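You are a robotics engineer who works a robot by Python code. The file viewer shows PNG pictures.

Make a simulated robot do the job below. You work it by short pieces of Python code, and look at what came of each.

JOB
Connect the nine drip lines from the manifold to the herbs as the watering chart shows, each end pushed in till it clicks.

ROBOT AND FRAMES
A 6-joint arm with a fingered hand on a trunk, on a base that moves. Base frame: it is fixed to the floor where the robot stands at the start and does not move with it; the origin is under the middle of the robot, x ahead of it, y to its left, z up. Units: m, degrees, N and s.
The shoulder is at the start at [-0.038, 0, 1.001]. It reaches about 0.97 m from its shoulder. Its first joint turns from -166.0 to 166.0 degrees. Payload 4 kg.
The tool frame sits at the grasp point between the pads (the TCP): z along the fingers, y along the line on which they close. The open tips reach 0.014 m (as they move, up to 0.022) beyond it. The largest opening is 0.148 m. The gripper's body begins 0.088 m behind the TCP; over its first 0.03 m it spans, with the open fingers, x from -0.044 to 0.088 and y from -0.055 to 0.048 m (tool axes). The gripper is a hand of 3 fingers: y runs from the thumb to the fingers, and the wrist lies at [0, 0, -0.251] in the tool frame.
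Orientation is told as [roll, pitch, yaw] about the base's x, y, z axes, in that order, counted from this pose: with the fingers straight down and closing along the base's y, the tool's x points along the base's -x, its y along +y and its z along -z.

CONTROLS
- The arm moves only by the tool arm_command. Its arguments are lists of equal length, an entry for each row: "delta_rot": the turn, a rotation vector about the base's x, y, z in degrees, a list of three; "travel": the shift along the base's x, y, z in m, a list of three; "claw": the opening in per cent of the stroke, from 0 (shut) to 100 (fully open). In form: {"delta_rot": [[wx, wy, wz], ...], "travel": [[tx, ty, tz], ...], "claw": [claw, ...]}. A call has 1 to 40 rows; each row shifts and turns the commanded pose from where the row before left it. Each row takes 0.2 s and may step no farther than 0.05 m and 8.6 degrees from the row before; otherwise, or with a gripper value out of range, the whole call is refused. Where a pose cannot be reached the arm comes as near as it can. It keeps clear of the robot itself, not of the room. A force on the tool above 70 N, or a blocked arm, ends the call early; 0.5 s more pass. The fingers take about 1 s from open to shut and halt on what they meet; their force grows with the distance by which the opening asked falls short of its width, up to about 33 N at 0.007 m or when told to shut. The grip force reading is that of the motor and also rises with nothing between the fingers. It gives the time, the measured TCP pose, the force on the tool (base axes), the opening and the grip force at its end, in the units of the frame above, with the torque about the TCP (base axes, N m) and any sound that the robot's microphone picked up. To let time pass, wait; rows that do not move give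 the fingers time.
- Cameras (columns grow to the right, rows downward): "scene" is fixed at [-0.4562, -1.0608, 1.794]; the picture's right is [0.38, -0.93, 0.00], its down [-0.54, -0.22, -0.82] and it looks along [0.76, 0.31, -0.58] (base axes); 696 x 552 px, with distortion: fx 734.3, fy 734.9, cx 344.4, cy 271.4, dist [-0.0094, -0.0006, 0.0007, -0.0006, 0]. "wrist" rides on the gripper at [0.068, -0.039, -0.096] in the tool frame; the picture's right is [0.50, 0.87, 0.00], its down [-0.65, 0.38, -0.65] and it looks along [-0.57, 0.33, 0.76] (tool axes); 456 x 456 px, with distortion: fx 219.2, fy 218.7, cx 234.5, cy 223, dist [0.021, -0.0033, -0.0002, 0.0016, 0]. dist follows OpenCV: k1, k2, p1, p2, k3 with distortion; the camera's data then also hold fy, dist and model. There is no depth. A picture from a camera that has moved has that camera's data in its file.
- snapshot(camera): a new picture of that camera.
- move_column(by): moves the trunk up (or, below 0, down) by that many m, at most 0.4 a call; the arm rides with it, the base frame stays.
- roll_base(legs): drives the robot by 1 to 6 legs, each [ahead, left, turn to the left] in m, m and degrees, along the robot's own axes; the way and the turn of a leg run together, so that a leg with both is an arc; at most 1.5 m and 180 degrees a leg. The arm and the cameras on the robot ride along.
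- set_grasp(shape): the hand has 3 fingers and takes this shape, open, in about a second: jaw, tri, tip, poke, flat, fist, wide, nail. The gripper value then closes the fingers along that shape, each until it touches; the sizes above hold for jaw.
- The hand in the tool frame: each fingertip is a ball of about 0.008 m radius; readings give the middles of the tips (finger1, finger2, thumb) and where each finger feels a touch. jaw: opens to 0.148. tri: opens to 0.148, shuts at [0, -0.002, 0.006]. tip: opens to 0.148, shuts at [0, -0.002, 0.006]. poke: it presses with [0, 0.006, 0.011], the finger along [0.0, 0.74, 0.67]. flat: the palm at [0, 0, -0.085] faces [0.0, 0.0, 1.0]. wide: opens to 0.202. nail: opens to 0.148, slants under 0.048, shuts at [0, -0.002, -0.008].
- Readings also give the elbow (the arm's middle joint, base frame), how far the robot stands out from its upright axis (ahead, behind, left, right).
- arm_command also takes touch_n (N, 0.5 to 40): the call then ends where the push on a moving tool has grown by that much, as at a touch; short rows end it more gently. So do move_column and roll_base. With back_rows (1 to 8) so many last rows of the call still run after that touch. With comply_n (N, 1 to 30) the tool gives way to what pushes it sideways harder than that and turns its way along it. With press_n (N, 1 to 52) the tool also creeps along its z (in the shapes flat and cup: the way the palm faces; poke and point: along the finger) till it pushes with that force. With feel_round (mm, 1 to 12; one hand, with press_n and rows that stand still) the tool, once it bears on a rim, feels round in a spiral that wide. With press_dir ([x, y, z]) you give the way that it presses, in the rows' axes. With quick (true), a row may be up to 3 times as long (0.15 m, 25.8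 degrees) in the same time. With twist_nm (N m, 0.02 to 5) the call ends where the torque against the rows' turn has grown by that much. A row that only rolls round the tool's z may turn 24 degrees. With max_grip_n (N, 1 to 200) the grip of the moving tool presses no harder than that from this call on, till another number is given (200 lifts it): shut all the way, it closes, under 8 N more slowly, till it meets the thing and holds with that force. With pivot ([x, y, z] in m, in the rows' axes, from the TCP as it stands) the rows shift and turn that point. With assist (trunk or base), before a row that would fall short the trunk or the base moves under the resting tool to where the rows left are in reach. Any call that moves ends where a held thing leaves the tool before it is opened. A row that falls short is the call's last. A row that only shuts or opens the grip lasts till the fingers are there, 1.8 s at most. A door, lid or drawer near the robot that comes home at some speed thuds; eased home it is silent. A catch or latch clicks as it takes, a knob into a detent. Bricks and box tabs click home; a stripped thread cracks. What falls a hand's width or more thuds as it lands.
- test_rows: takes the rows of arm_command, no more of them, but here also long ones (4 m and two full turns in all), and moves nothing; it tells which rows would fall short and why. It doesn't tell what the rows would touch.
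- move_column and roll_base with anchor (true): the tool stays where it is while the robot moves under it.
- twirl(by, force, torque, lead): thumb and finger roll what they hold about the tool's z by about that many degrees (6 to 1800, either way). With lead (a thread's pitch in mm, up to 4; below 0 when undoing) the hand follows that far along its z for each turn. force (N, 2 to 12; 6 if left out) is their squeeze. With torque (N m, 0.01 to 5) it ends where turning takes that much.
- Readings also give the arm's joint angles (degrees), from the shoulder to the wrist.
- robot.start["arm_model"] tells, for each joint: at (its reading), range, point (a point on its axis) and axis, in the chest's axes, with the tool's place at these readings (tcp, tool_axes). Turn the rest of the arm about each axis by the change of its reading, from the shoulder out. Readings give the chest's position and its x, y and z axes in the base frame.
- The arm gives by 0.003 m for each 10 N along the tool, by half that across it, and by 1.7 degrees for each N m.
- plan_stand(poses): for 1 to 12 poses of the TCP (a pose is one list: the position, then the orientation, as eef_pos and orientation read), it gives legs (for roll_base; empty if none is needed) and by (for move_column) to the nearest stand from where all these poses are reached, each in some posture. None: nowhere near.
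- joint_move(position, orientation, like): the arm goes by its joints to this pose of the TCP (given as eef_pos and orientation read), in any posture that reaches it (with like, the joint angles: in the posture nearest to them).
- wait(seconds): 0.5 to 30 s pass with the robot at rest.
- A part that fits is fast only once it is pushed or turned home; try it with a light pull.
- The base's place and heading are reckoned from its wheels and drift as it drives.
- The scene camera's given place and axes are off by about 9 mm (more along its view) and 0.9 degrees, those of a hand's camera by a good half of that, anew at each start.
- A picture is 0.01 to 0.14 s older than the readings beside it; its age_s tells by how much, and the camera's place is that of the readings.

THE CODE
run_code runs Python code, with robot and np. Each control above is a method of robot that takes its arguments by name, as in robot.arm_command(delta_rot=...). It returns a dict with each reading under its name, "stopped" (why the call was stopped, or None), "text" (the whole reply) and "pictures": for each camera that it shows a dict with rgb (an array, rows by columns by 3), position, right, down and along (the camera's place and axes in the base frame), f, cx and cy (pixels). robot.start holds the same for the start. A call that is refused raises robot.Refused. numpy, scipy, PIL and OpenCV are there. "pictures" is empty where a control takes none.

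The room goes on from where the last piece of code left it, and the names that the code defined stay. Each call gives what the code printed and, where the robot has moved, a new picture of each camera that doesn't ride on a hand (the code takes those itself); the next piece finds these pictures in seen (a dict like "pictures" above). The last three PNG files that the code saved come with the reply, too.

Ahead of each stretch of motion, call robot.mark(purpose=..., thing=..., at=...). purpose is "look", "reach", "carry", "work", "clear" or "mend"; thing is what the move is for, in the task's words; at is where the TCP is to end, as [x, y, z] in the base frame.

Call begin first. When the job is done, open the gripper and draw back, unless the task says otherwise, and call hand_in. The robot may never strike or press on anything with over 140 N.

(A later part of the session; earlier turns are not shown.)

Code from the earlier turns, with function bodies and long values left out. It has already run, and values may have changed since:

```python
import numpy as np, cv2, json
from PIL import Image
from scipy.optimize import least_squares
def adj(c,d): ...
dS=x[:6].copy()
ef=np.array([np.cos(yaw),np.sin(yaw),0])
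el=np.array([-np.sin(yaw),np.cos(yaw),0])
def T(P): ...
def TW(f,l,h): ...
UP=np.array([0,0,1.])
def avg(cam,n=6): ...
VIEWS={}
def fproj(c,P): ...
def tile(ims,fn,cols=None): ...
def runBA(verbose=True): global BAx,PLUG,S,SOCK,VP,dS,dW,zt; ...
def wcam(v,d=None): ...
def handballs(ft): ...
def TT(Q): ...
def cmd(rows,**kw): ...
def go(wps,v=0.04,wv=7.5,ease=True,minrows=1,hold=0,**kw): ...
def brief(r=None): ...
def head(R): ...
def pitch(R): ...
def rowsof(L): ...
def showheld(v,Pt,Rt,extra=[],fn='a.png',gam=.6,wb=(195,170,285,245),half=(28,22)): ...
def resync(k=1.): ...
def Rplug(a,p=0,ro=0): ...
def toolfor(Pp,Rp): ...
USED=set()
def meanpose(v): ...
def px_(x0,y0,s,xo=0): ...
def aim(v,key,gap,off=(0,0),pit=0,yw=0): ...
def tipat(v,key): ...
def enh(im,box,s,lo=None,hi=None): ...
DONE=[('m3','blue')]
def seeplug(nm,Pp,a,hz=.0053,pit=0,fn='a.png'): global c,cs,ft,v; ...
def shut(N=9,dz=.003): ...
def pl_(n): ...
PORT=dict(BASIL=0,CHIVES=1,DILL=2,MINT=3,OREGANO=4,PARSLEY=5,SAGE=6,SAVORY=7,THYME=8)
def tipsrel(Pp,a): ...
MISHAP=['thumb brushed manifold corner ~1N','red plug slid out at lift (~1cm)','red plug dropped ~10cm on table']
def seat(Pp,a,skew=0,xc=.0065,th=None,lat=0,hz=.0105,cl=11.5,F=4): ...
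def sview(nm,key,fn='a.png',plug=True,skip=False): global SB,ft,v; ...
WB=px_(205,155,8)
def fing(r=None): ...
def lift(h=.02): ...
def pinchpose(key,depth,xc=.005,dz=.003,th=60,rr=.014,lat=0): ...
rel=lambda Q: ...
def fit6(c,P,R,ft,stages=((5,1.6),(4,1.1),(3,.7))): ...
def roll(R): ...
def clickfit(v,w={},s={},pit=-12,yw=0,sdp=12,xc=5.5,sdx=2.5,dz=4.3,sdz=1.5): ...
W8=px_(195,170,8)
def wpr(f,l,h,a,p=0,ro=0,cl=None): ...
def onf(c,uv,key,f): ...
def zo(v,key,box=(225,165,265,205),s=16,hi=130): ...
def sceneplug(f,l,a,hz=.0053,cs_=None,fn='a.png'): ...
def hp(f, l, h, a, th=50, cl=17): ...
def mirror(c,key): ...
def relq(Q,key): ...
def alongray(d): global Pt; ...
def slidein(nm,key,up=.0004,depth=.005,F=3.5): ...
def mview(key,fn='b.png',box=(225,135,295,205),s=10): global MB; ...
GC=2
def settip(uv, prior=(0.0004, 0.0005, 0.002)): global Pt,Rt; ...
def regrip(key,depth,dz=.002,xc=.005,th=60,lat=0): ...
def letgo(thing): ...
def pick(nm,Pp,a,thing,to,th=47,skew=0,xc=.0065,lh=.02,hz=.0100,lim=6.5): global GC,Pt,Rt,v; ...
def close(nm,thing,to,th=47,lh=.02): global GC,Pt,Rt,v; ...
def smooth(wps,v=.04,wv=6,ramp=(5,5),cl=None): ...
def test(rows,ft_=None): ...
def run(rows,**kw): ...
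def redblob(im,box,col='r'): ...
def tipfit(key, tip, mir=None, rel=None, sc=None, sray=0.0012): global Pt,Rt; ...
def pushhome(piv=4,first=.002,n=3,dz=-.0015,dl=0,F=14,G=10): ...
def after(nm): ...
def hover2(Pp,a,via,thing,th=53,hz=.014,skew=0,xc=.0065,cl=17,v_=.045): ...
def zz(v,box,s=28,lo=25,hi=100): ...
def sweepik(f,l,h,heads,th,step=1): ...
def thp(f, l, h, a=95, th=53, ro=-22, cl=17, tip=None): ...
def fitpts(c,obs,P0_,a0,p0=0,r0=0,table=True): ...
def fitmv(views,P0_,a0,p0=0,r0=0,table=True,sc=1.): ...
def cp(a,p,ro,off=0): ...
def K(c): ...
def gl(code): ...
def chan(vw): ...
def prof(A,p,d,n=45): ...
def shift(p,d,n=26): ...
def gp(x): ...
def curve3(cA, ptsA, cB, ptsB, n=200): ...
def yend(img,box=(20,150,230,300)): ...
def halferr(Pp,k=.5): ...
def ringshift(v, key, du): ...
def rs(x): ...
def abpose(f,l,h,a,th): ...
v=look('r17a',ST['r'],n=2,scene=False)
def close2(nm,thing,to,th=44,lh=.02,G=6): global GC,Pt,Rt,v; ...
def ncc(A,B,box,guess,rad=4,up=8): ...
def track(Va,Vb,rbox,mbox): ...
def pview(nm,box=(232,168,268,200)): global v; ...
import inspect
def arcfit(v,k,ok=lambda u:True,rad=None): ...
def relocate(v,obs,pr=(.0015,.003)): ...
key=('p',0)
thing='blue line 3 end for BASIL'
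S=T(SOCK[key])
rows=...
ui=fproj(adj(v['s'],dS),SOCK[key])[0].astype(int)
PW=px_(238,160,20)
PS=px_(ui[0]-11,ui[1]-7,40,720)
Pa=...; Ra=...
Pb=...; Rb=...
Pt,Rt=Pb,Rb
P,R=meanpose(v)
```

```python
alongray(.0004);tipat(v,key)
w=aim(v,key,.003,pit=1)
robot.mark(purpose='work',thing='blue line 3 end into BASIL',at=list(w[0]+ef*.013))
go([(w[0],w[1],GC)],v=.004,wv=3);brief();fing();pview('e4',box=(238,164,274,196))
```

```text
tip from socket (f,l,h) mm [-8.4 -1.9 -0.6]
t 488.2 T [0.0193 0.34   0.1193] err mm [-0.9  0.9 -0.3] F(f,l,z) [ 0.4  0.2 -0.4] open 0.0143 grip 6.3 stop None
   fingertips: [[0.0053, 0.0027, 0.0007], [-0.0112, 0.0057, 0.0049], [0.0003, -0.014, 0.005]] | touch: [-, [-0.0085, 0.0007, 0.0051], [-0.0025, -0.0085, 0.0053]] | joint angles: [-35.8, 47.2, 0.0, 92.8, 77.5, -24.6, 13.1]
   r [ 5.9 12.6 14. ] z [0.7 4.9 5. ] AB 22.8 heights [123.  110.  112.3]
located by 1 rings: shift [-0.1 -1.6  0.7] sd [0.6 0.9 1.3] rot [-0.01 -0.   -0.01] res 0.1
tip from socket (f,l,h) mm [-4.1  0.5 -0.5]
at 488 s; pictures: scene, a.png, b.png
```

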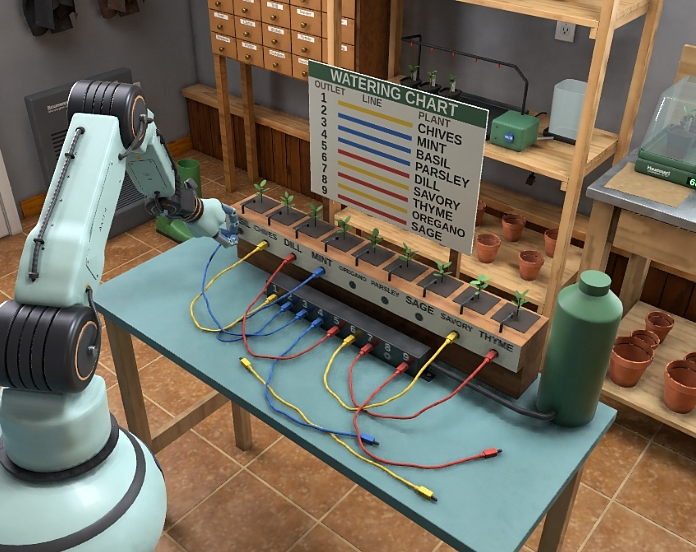

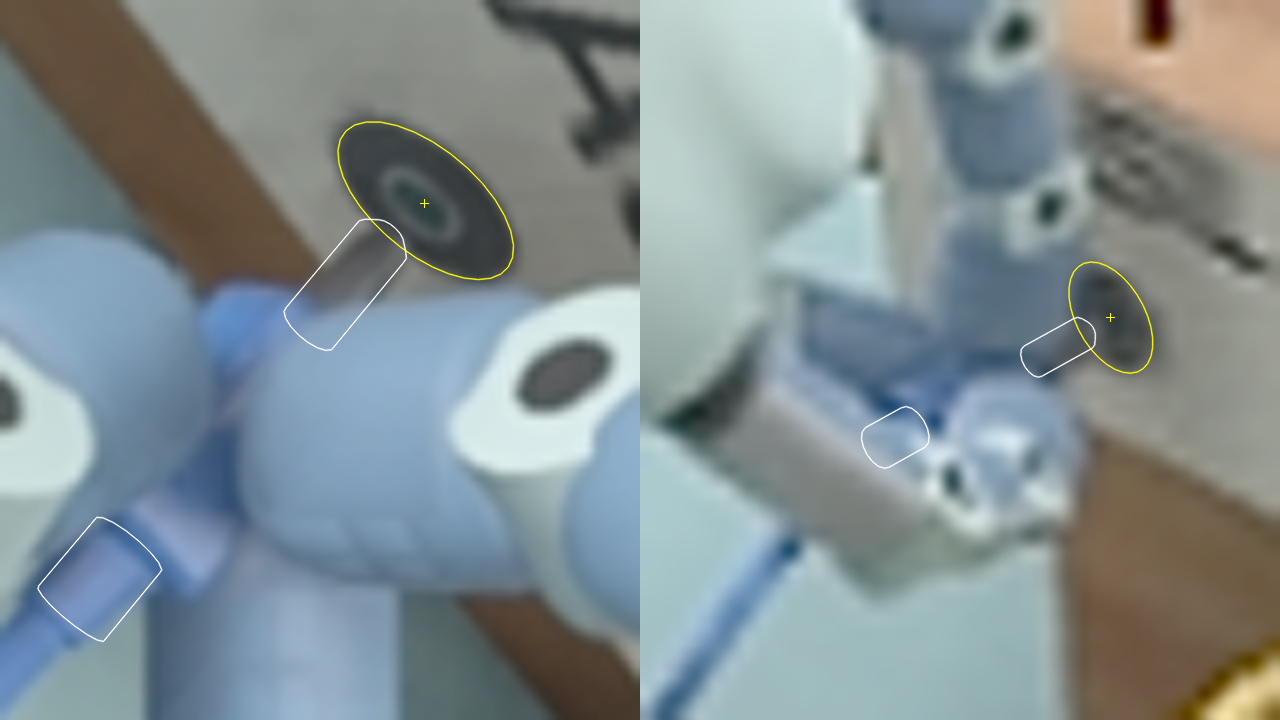

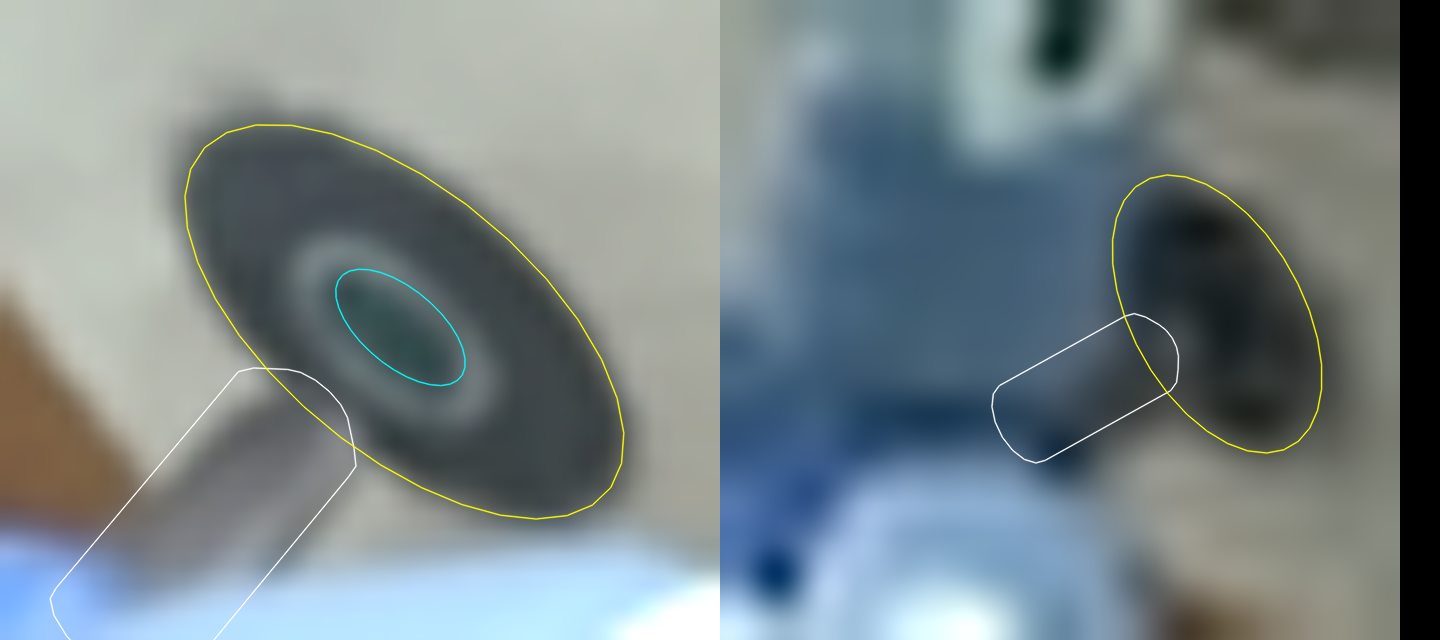

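```python
r=cmd(rowsof([(ef*.0015-el*.0001-UP*.0002,GC),(ef*.0015-UP*.0002,GC),(ef*.0015,GC),(ef*.0015,GC),(ef*.0015,GC)]),touch_n=3.5);brief();fing()
pview('e5',box=(234,168,270,200))
```

```text
t 489.8 T [0.0264 0.3419 0.1185] err mm [-0.7  3.  -0.7] F(f,l,z) [-3.3  0.2  0.5] open 0.0151 grip 6.3 stop None
   fingertips: [[0.0053, 0.0027, 0.0007], [-0.0112, 0.0057, 0.0049], [0.0003, -0.014, 0.005]] | touch: [-, [-0.0079, 0.0008, 0.0052], [-0.0031, -0.0097, 0.0058]] | joint angles: [-35.5, 47.8, 0.0, 91.1, 79.3, -24.1, 10.7]
   r [ 5.9 12.6 14. ] z [0.7 4.9 5. ] AB 22.8 heights [122.2 109.2 111.5]
located by 0 rings: shift [0. 0. 0.] sd [1.5 1.5 1.5] rot [0. 0. 0.] res None
tip from socket (f,l,h) mm [ 3.1  3.6 -2.1]
at 490 s; pictures: scene, a.png, b.png
```

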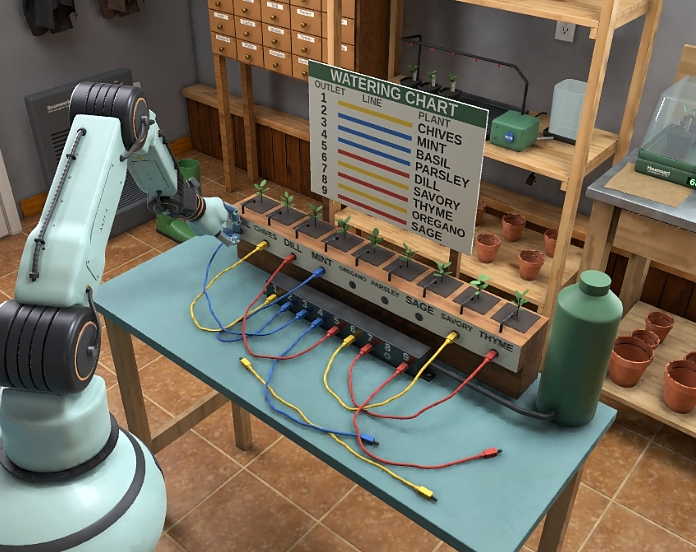

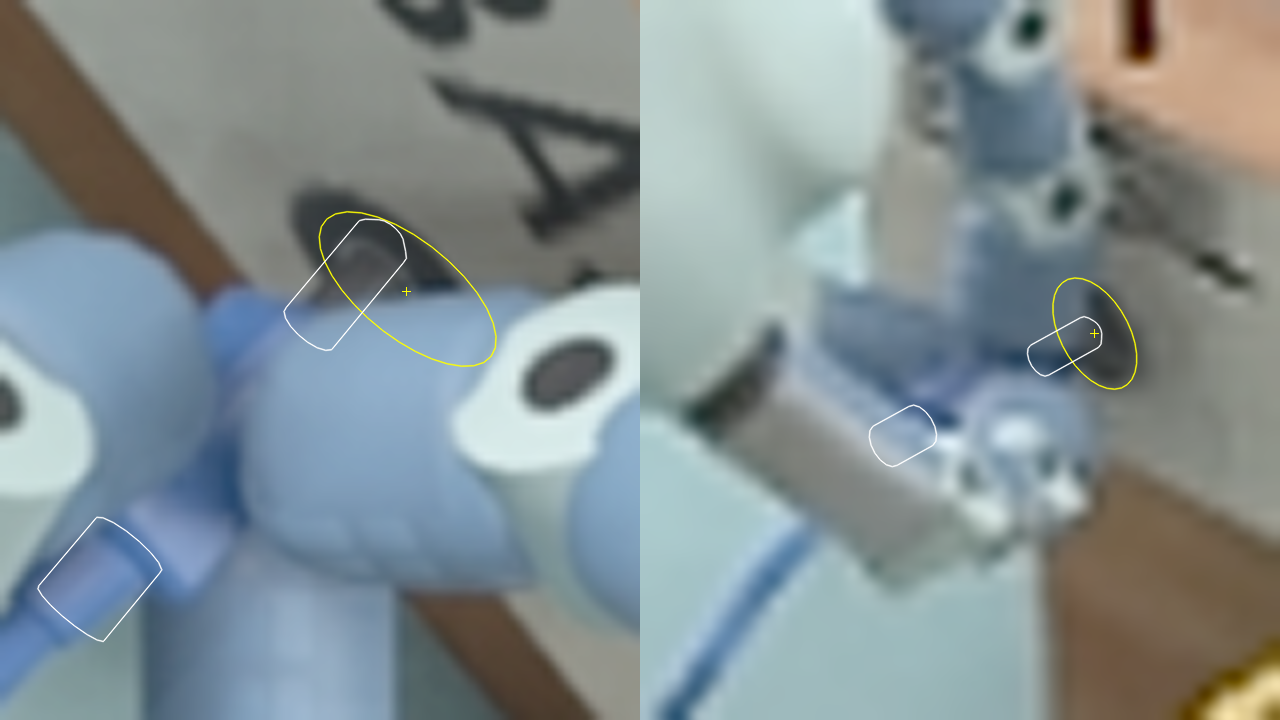

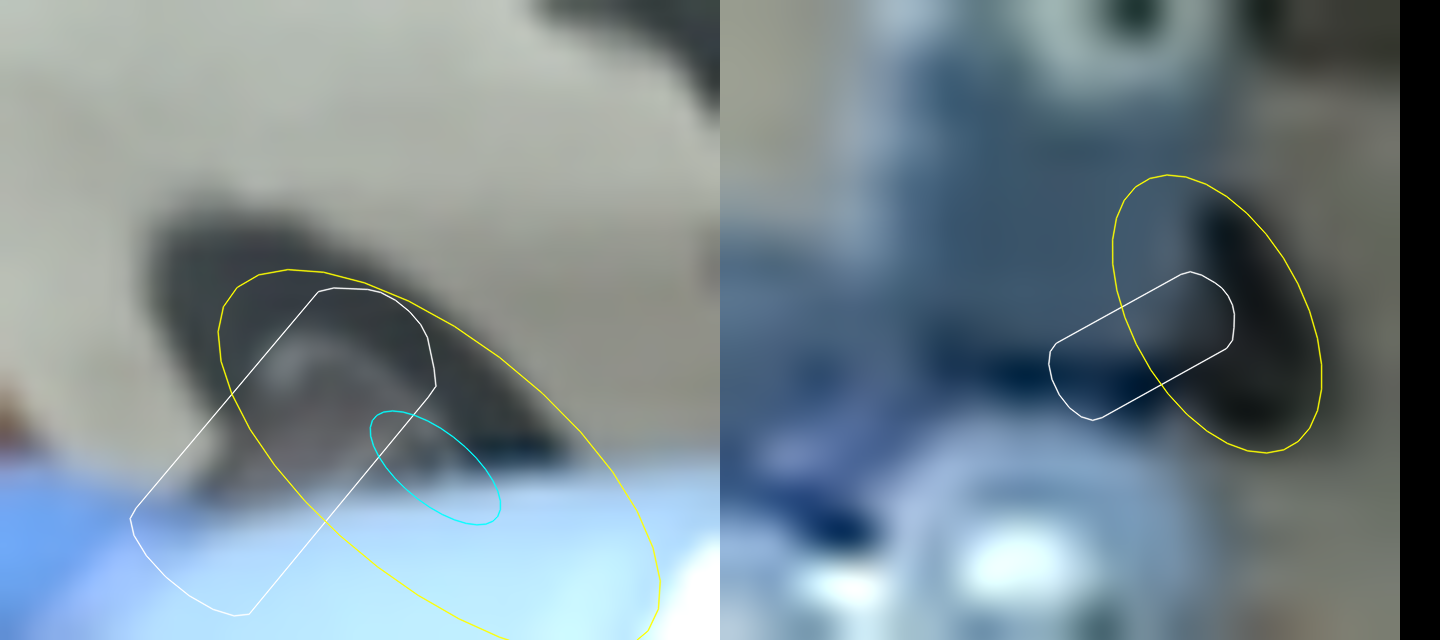

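```python
pushhome(piv=7,first=.004,dz=-.0003,dl=-.0005,n=1,F=10,G=10);after('e6')
```

```text
t 490.9 T [0.0289 0.34   0.1204] err mm [-4.4  2.7  1.4] F(f,l,z) [-7.9 -0.6  1.3] open 0.0137 grip 10.0 stop None
   fingertips: [[0.0035, 0.0006, -0.0002], [-0.0109, 0.0044, 0.0041], [0.0003, -0.014, 0.005]] | touch: [[-0.0032, 0.0042, 0.008], [-0.0077, 0.0006, 0.0037], [-0.0026, -0.0101, 0.0052]] | joint angles: [-36.2, 49.0, 0.0, 93.6, 63.0, -30.5, 27.1]
   r [ 3.3 11.8 14. ] z [-0.2  4.1  5. ] AB 21.6 heights [123.2 111.3 113.4]
located by 0 rings: shift [0. 0. 0.] sd [1.5 1.5 1.5] rot [0. 0. 0.] res None
tip from socket (f,l,h) mm [7.6 3.1 2.8]
tips rel socket [[-20.0, 3.3, 15.0], [-23.5, -5.9, 3.0], [-22.0, 15.5, 5.1]]
at 491 s; pictures: scene, a.png, top.png
```

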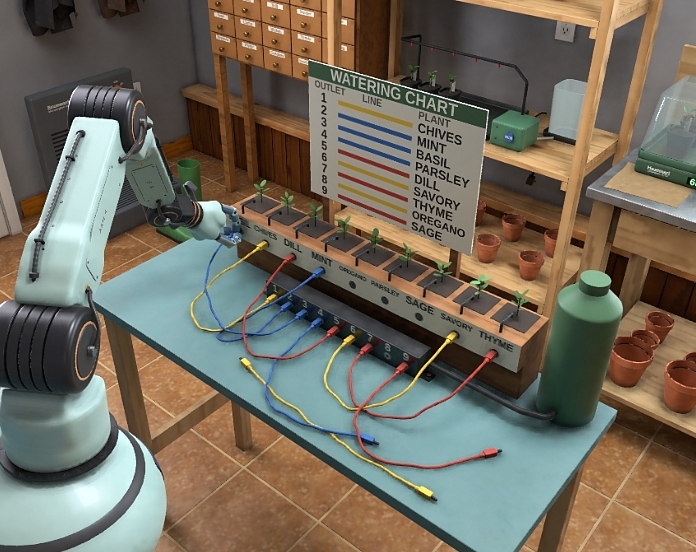

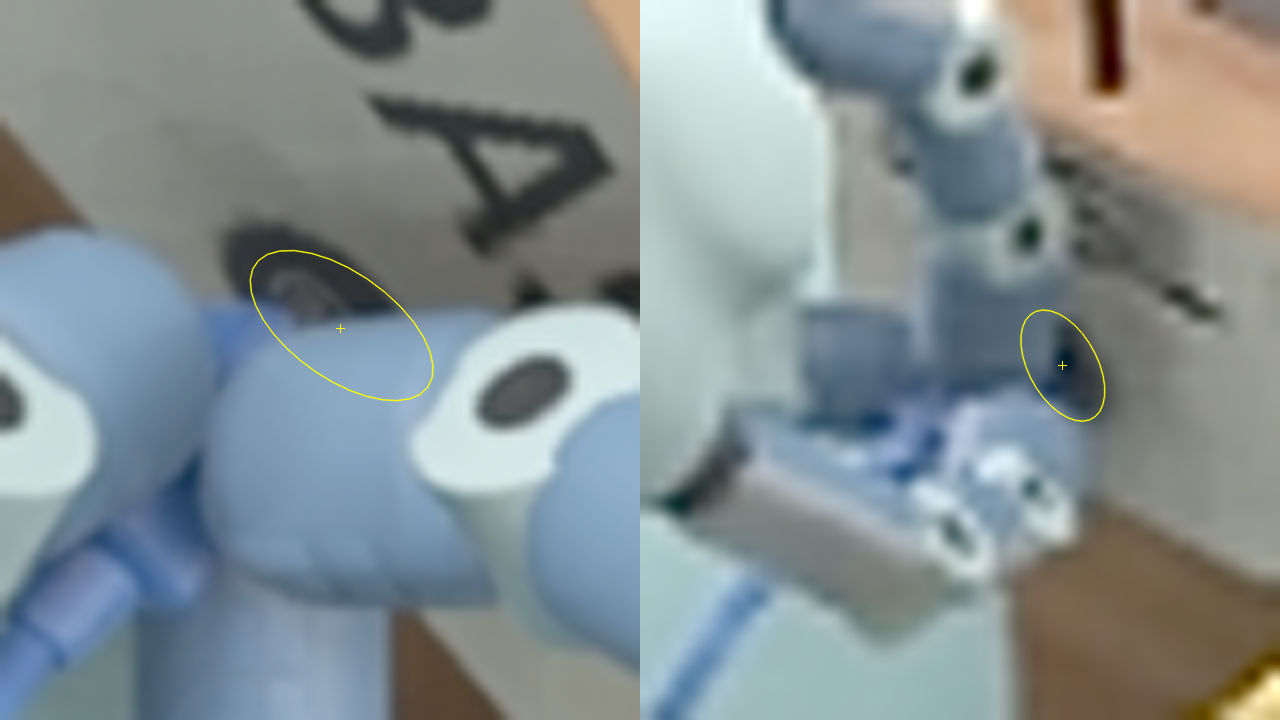

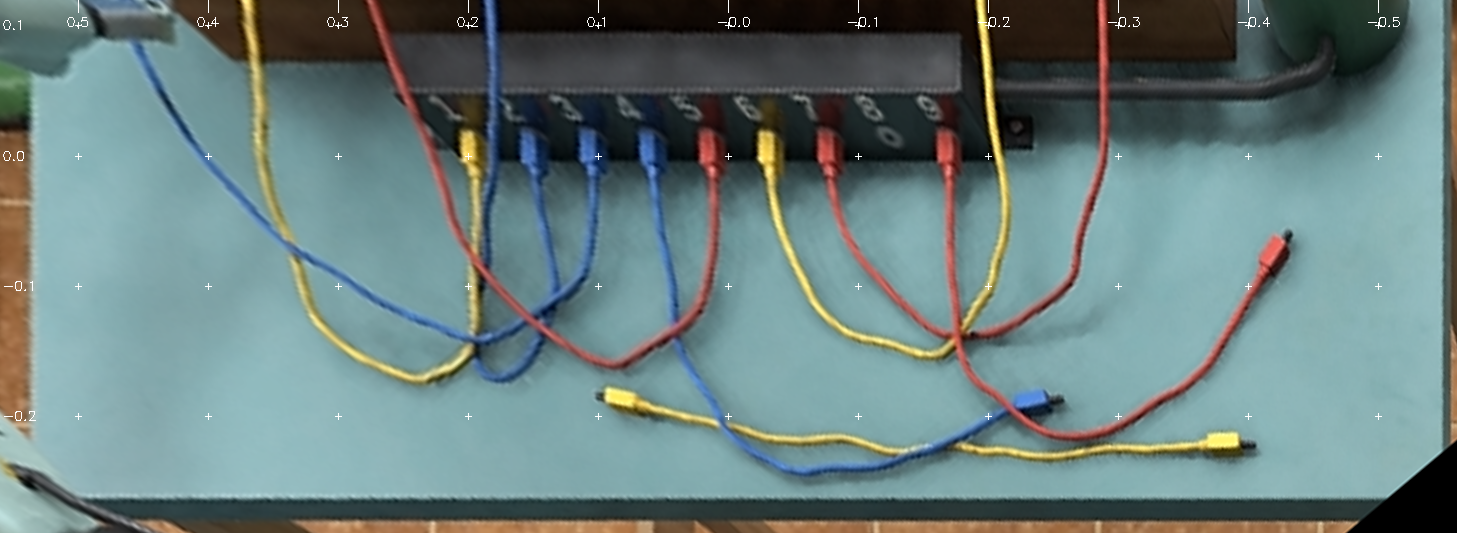

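```python
pushhome(piv=3,first=.003,dz=-.0003,dl=-.0008,n=2,F=12,G=11);after('e7')
```

```text
t 492.1 T [0.0359 0.3406 0.1191] err mm [-5.5  4.6  0.4] F(f,l,z) [-11.8  -0.7   2.1] open 0.0151 grip 11.6 stop None
   fingertips: [[0.0035, 0.0006, -0.0002], [-0.0109, 0.0044, 0.0041], [0.0003, -0.014, 0.005]] | touch: [[-0.0006, 0.0004, 0.0079], [-0.0084, 0.0008, 0.0032], [-0.0035, -0.009, 0.0055]] | joint angles: [-36.3, 50.2, 0.0, 93.5, 58.1, -33.6, 31.8] | heard: snap
   r [ 3.3 11.8 14. ] z [-0.2  4.1  5. ] AB 21.6 heights [122.  109.9 112.1]
located by 0 rings: shift [0. 0. 0.] sd [1.5 1.5 1.5] rot [0. 0. 0.] res None
tip from socket (f,l,h) mm [13.9  2.   4.2]
tips rel socket [[-14.3, 2.2, 15.0], [-17.2, -7.0, 2.8], [-15.8, 14.4, 5.0]]
at 492 s; pictures: scene, a.png, top.png
```

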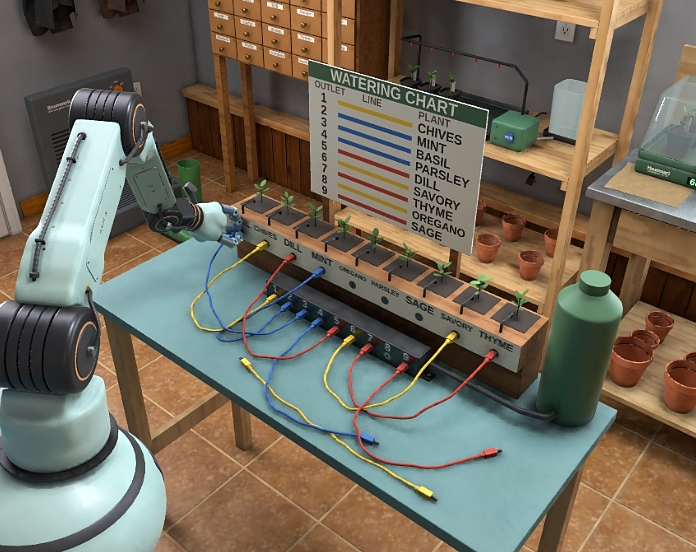

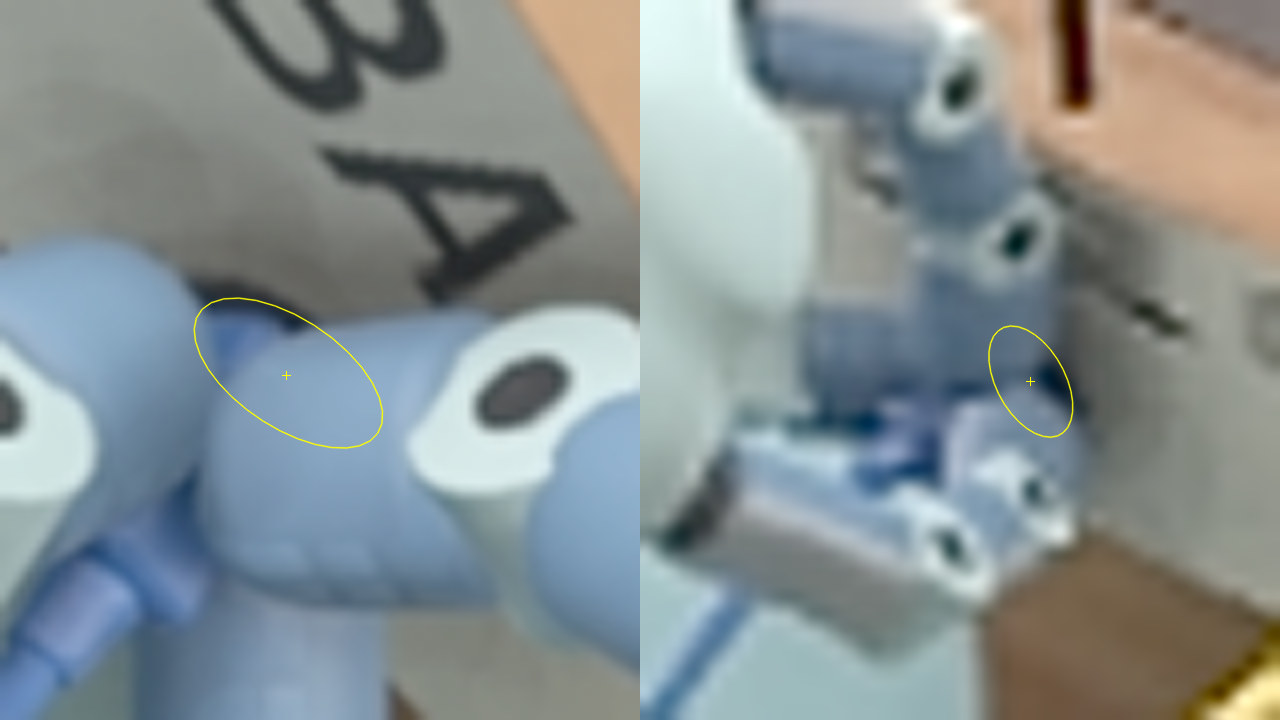

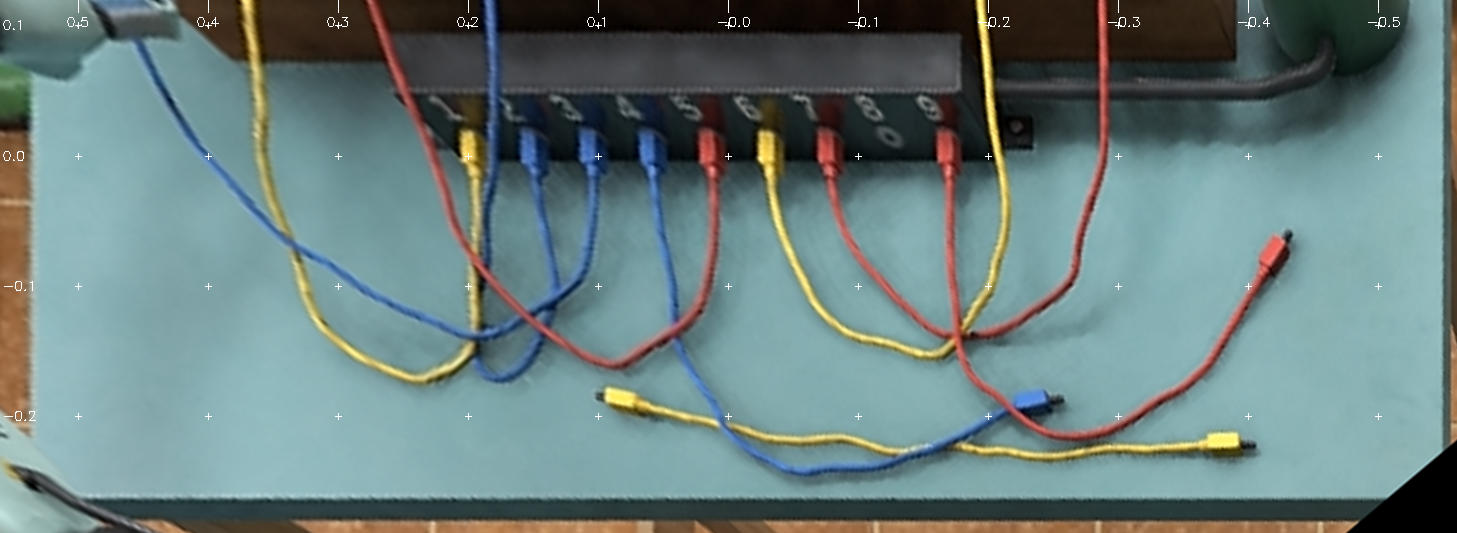

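```python
USED.add(key);DONE.append('BASIL')
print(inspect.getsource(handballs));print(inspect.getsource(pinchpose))
V=VIEWS['c5'];cw=wcam(V);cs5=adj(V['s'],dS)
tile([enh(V['w']['rgb'],(120,230,360,420),4,lo=0,hi=255),enh(V['s']['rgb'],(220,235,350,375),5,lo=0,hi=255)],'a.png')
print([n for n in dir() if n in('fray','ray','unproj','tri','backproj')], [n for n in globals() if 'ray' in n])
```

```text
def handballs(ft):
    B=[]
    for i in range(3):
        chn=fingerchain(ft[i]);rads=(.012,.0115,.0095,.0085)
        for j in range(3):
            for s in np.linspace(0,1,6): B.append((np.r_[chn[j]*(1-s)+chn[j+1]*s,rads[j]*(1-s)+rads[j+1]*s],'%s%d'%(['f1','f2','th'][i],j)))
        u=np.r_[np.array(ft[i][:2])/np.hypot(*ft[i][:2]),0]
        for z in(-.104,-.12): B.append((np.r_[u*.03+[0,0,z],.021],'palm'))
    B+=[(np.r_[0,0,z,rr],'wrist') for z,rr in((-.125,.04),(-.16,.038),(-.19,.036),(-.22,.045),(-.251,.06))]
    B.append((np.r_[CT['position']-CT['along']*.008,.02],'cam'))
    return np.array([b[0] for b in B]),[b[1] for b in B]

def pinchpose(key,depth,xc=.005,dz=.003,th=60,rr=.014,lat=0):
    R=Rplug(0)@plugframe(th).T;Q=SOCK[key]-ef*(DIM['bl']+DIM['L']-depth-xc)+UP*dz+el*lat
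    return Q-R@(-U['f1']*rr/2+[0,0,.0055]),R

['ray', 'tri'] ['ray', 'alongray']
at 492 s; pictures: a.png
```

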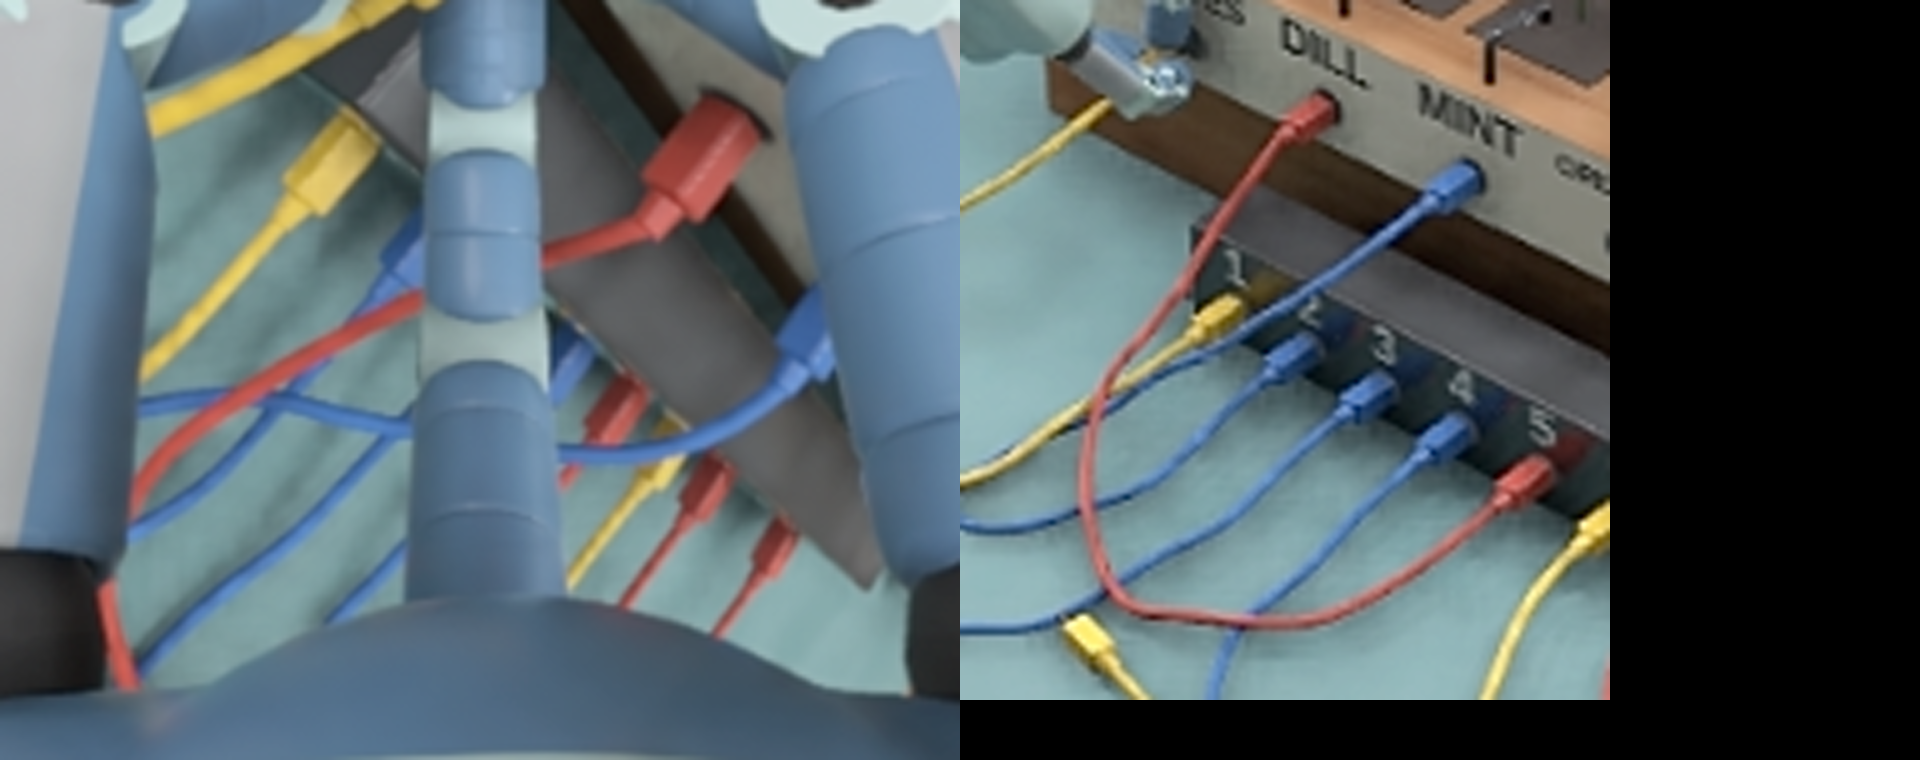

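```python
A=px_(120,230,4);Bs=px_(220,235,5,960)
def poly(pp,n=20):
    pp=np.array(pp,float);return np.vstack([np.linspace(pp[i],pp[i+1],n,endpoint=False) for i in range(len(pp)-1)])
def tricurve(wp,sp):
    S_=poly([Bs(*p) for p in sp]);out=[]
    for p in wp:
        u=np.array(A(*p));best=None
        # walk along the wrist ray
        d=least_squares(lambda x:fproj(cw,cw['position']+cw['along']*.2+cw['right']*x[0]+cw['down']*x[1])[0]-u,[0,0],x_scale=.01).x;d=cw['along']*.2+cw['right']*d[0]+cw['down']*d[1]
        Q=cw['position']+np.linspace(.3,2,600)[:,None]*d;us=fproj(cs5,Q);e=np.linalg.norm(us[:,None]-S_[None],axis=2).min(1);i=e.argmin();out.append(T(Q[i]));print(T(Q[i]).round(3),e[i].round(1))
    return np.array(out)
red=tricurve([(650,225),(550,255),(410,305),(300,360),(200,425),(145,490),(108,600),(125,680)],[(1310,115),(1280,140),(1235,200),(1185,280),(1120,370),(1095,420),(1085,490),(1100,570),(1130,605),(1200,615)])
blu=tricurve([(780,385),(700,440),(620,458),(560,452),(400,428),(280,400),(150,405)],[(1460,180),(1425,205),(1350,265),(1270,315),(1210,350),(1160,372),(1100,415),(1040,440),(980,465)])
Ph,Rh=pinchpose(('m',7),.004,th=42,dz=.0045)
Bb,nm=handballs(np.array(VIEWS['e4']['r']['fingertips']));q=TT(Ph+Bb[:,:3]@Rh.T)
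for k in sorted(set(nm)):
    ii=[i for i,n_ in enumerate(nm) if n_==k];print(k,q[ii[0]].round(3),q[ii[-1]].round(3),Bb[ii[0],3])
```

```text
[0.022 0.168 0.106] 0.1
[0.004 0.171 0.092] 0.3
[-0.024  0.173  0.07 ] 0.1
[-0.05   0.172  0.053] 0.0
[-0.077  0.171  0.038] 0.3
[-0.099  0.164  0.029] 0.0
[-0.146  0.118 -0.006] 0.1
[-0.156  0.106  0.007] 0.1
[0.021 0.086 0.106] 0.3
[-0.003  0.09   0.099] 0.1
[-0.02   0.098  0.088] 0.4
[-0.028  0.107  0.08 ] 0.3
[-0.05   0.133  0.055] 0.1
[-0.064  0.154  0.037] 0.2
[-0.085  0.172  0.019] 0.1
cam [-0.061 -0.064  0.14 ] [-0.061 -0.064  0.14 ] 0.02
f10 [-0.06  -0.134  0.127] [-0.016 -0.133  0.093] 0.012
f11 [-0.016 -0.133  0.093] [-0.015 -0.134  0.059] 0.0115
f12 [-0.015 -0.134  0.059] [-0.019 -0.134  0.037] 0.0095
f20 [-0.1   -0.165  0.09 ] [-0.069 -0.174  0.046] 0.012
f21 [-0.069 -0.174  0.046] [-0.043 -0.157  0.033] 0.0115
f22 [-0.043 -0.157  0.033] [-0.025 -0.144  0.026] 0.0095
palm [-0.071 -0.135  0.132] [-0.115 -0.109  0.115] 0.021
th0 [-0.098 -0.105  0.092] [-0.067 -0.093  0.049] 0.012
th1 [-0.067 -0.093  0.049] [-0.042 -0.11   0.035] 0.0115
th2 [-0.042 -0.11   0.035] [-0.024 -0.123  0.026] 0.0095
wrist [-0.108 -0.136  0.128] [-0.192 -0.137  0.221] 0.04
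at 492 s; pictures: none, as the robot has not moved
```

```python
v['s']=avg('scene',10)
Pp,a=sceneplug(-.075,-.42,-30,cs_=adj(v['s'],dS));print(T(Pp),a,PORT)
```

```text
plug [-0.077  -0.4198  0.0053] head -33.6 e 11.9
[-0.077  -0.4198  0.0053] -33.6258848426898 {'BASIL': 0, 'CHIVES': 1, 'DILL': 2, 'MINT': 3, 'OREGANO': 4, 'PARSLEY': 5, 'SAGE': 6, 'SAVORY': 7, 'THYME': 8}
at 492 s; pictures: a.png
```

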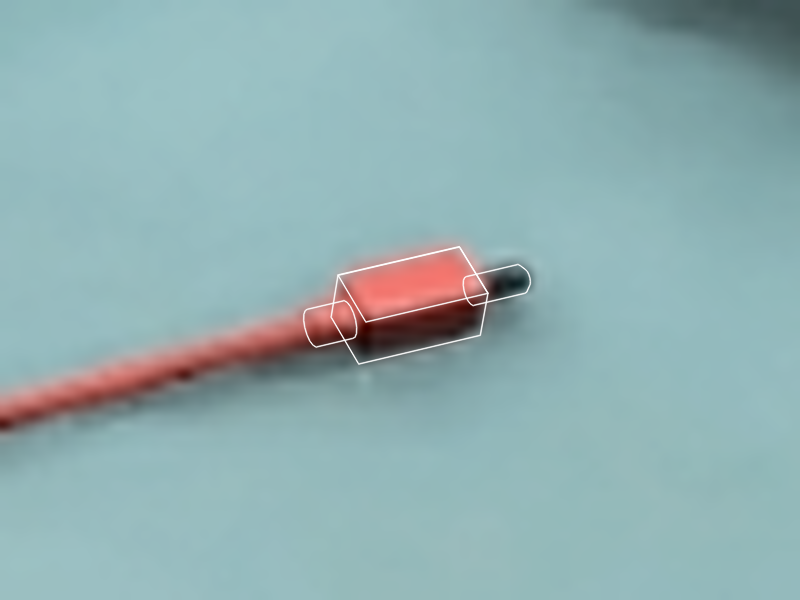

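```python
Pp=Pp+el*.0035-ef*.001;key=('p',PORT['SAGE']);thing='red line 9 end for SAGE'
letgo('blue line 3 end in BASIL')
ok=hover2(Pp,a,[hp(-.01,.335,.145,0,38),hp(-.045,.22,.17,-5,44),hp(-.05,-.1,.17,-15,48),hp(-.07,-.36,.13,-30,46)],thing,th=44,v_=.048)
if ok: Pp,a=seeplug('f0',Pp,a);tipsrel(Pp,a)
```

```text
t 493.6 T [0.0216 0.3391 0.1176] err mm [-0.6  1.4 -1.1] F(f,l,z) [ 0.1 -0.7 -0.3] open 0.0227 grip 0.1 stop None
   fingertips: [[0.0122, 0.0057, 0.0026], [-0.0162, 0.0079, 0.0054], [0.0004, -0.018, 0.0051]] | joint angles: [-37.3, 49.2, 0.0, 96.7, 56.5, -35.6, 34.8]
   r [13.4 18.  18. ] z [2.6 5.4 5.1] AB 30.8 heights [127.1 104.7 109.4]
rows 22 min [-37.  24.   0.  94. -22. -31. -18.] max [ 40.  53.   0. 130. 106. -20.  80.] step 23.1 {'planter': (7.2, 'f12', 1), 'plants': (17.9, 'f12', 1), 'table': (13.5, 'f22', 22)}
every row is in reach
t 498.5 T [-0.0829 -0.4137  0.0334] err mm [-1.8  2.1 -0.3] F(f,l,z) [-0.1  0.5  0.3] open 0.0253 grip 0.0 stop None
   fingertips: [[0.0185, 0.0096, 0.0062], [-0.0173, 0.0097, 0.0059], [-0.0002, -0.0202, 0.0061]] | joint angles: [40.0, 53.3, 0.0, 101.7, -18.9, -24.5, 76.1]
   r [20.8 19.8 20.2] z [6.2 5.9 6.1] AB 34.4 heights [43.5 21.8 22.2]
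plug [-0.077  -0.4201  0.0053] head -33.0 e 7.5 shift [ 0.9 -3.8  0. ]
tips rel plug [[11.0, 2.4, 37.3], [-11.7, -14.9, 15.7], [-11.1, 19.6, 16.1]]
at 498 s; pictures: scene, a.png
```

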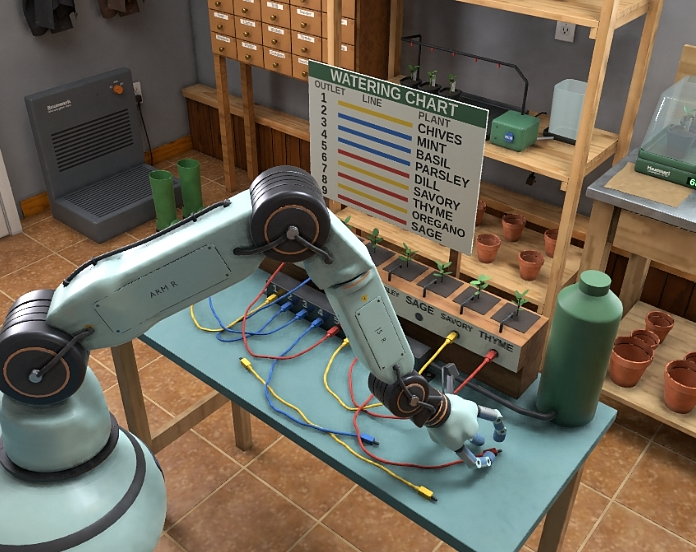

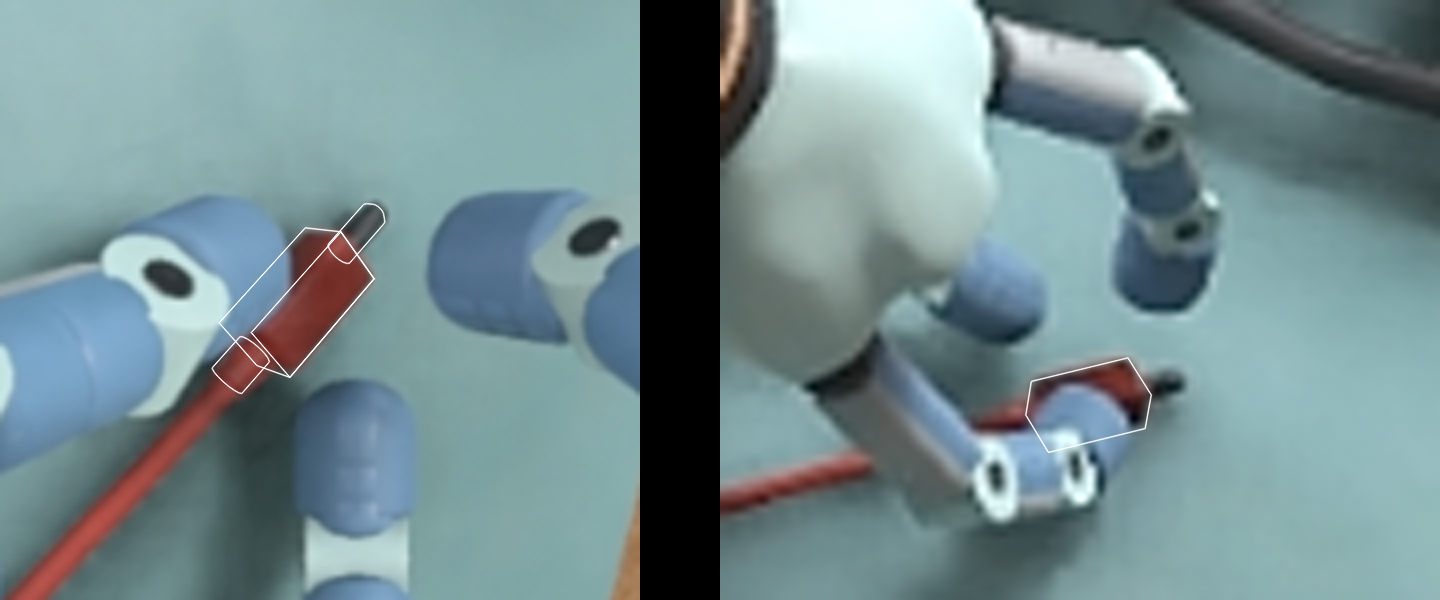

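```python
ok=pick('f1',halferr(Pp),a,thing,key,th=44);print(ok)
```

```text
t 500.9 T [-0.0795 -0.4188  0.019 ] err mm [0. 0. 0.] F(f,l,z) [ 0.3 -0.2  2.6] open 0.019 grip 2.2 stop None
   fingertips: [[0.0126, 0.0079, 0.0042], [-0.0129, 0.0087, 0.0045], [-0.0004, -0.0139, 0.0046]] | touch: [-, [-0.0107, 0.0019, 0.0058], [-0.0035, -0.0132, 0.0104]] | joint angles: [40.2, 55.6, 0.0, 99.6, -19.8, -25.0, 76.4]
   r [14.9 15.6 13.9] z [4.2 4.5 4.6] AB 25.8 heights [26.3 10.8 10.9]
tips rel plug [[11.8, -0.5, 20.9], [-3.6, -13.6, 5.4], [-3.7, 12.3, 5.5]]
t 502.0 T [-0.0791 -0.416   0.0177] err mm [1.2 2.5 0.9] F(f,l,z) [0.3 0.9 6.7] open 0.0152 grip 4.9 stop None
   fingertips: [[0.0073, 0.0037, 0.0024], [-0.0111, 0.0076, 0.0052], [0.0003, -0.0126, 0.0035]] | touch: [-, [-0.0094, 0.0025, 0.0051], [-0.0038, -0.0114, 0.0087]] | joint angles: [40.1, 55.8, 0.0, 99.5, -19.8, -25.2, 76.4]
   r [ 8.2 13.5 12.6] z [2.4 5.2 3.5] AB 23.3 heights [21.7  9.7 11.2]
t 503.3 T [-0.0805 -0.4163  0.0368] err mm [-0.2  2.7  0. ] F(f,l,z) [ 0.7 -0.2 -0.4] open 0.0146 grip 4.2 stop None
   fingertips: [[0.0093, 0.0052, 0.0024], [-0.0107, 0.005, 0.0047], [0.0, -0.0126, 0.006]] | touch: [-, [-0.0083, 0.0004, 0.0042], [-0.0023, -0.0099, 0.0046]] | joint angles: [40.2, 53.1, 0.0, 101.1, -20.6, -24.0, 77.2]
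   r [10.7 11.8 12.6] z [2.4 4.7 6. ] AB 20.6 heights [42.5 28.6 28.3]
fit e 9.6 [0.7961 0.1593] in hand [ 8.3  0.8 -2.3] rpy [-3.6 -9.2 -0.3] tips [  6.2  -2.4  18.1  -6.2 -11.1   4.9  -4.9   9.5   5.8]
held at [-0.0755 -0.4182  0.0237] head -33.1 pitch 6.3 roll -3.6
True
at 503 s; pictures: scene, a.png
```

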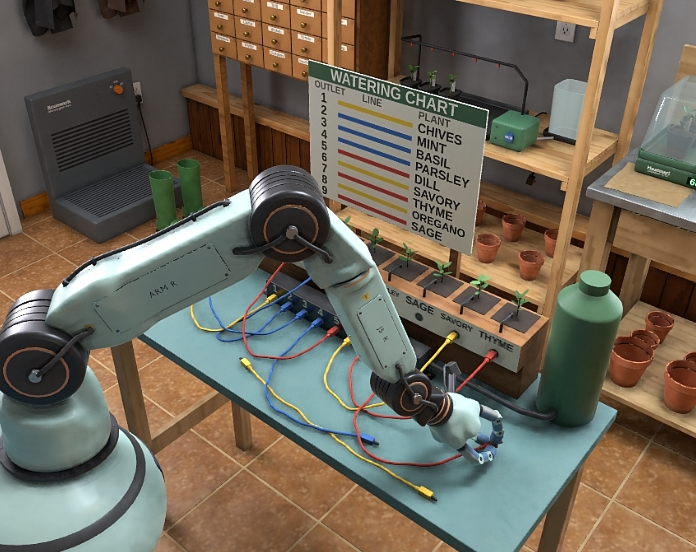

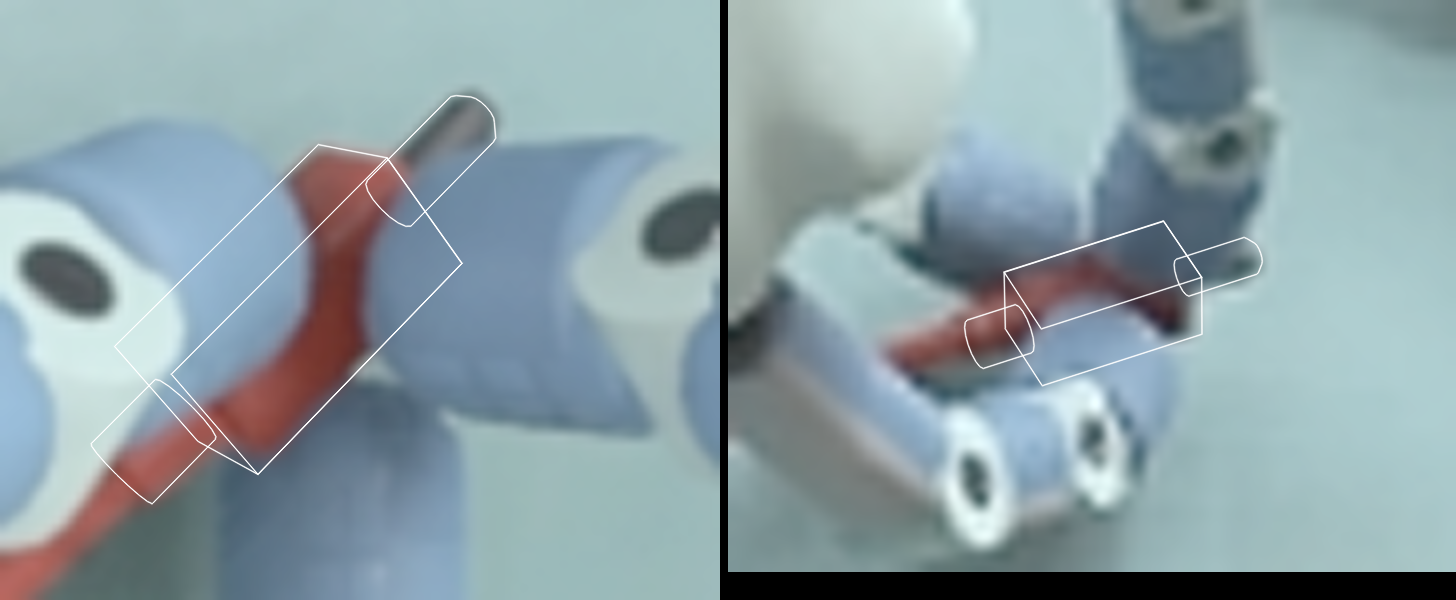

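```python
Pt,Rt=clickfit(v,w=dict(tip=W8(478,108),rel=W8(122,478),rrt=W8(257,457),flt=W8(388,160),flb=W8(318,147)),pit=5,dz=4.8,sdz=1.2)[:2]
showheld(v,Pt,Rt)
for n,V in VIEWS.items():
    if n.endswith('b') and 'fingertips' in V['r']:
        f=np.array(V['r']['fingertips'])*1e3;print(n,V['r']['time'],'AB %.1f'%np.linalg.norm(f[1]-f[2]),V['r']['gripper_force'],end=' | ')
print();print(MISHAP)
names=[n for n in VIEWS if n.endswith('b')][-8:]
ims=[enh(VIEWS[n]['w']['rgb'],(200,175,270,240),6,lo=0,hi=255) for n in names]
Image.fromarray(np.vstack([np.hstack(ims[:4]),np.hstack(ims[4:])])).save('b.png');print(names)
```

```text
xc,lat,dz,yaw,pitch,roll [ 6.1  0.1  5.7  4.3 14.3 -0.4] res [ 0.2  1.4  0.8  0.7  0.8 -0.1 -1.1  0.8  0.9 -0.9  0.5  1.  -0.   0.7  1.1 -1.3]
held at [-0.0749 -0.4184  0.0239] head -28.8 pitch 11.4 roll -0.2
t1b 130.0 AB 35.5 0.1 | w2b 193.7 AB 23.4 7.2 | x2b 217.3 AB 23.0 3.1 | y2b 348.4 AB 23.4 2.9 | z2b 283.8 AB 25.9 3.7 | k6b 323.3 AB 23.5 2.9 | r2b 388.0 AB 24.7 2.6 | r12b 414.6 AB 23.6 3.3 | r17b 428.5 AB 24.3 2.5 | d2b 444.7 AB 23.7 3.4 | c2b 460.8 AB 23.7 2.8 | e1b 483.1 AB 23.4 4.9 | f1b 503.3 AB 20.6 4.2 | 
['thumb brushed manifold corner ~1N', 'red plug slid out at lift (~1cm)', 'red plug dropped ~10cm on table', 'red plug slipped out while being lowered', 'a finger stood on a loose blue plug (5 N) while reaching for a red one', 'free plug of line 2 lay kinked; straightened with the thumb (two nudges)', 'red plug missed outlet 5 (tip on rim, slid in the pinch); set down and regripped', 'red plug missed outlet 5 a second time (lower rim); set down and regripped']
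['k6b', 'r2b', 'r12b', 'r17b', 'd2b', 'c2b', 'e1b', 'f1b']
at 503 s; pictures: a.png, b.png
```

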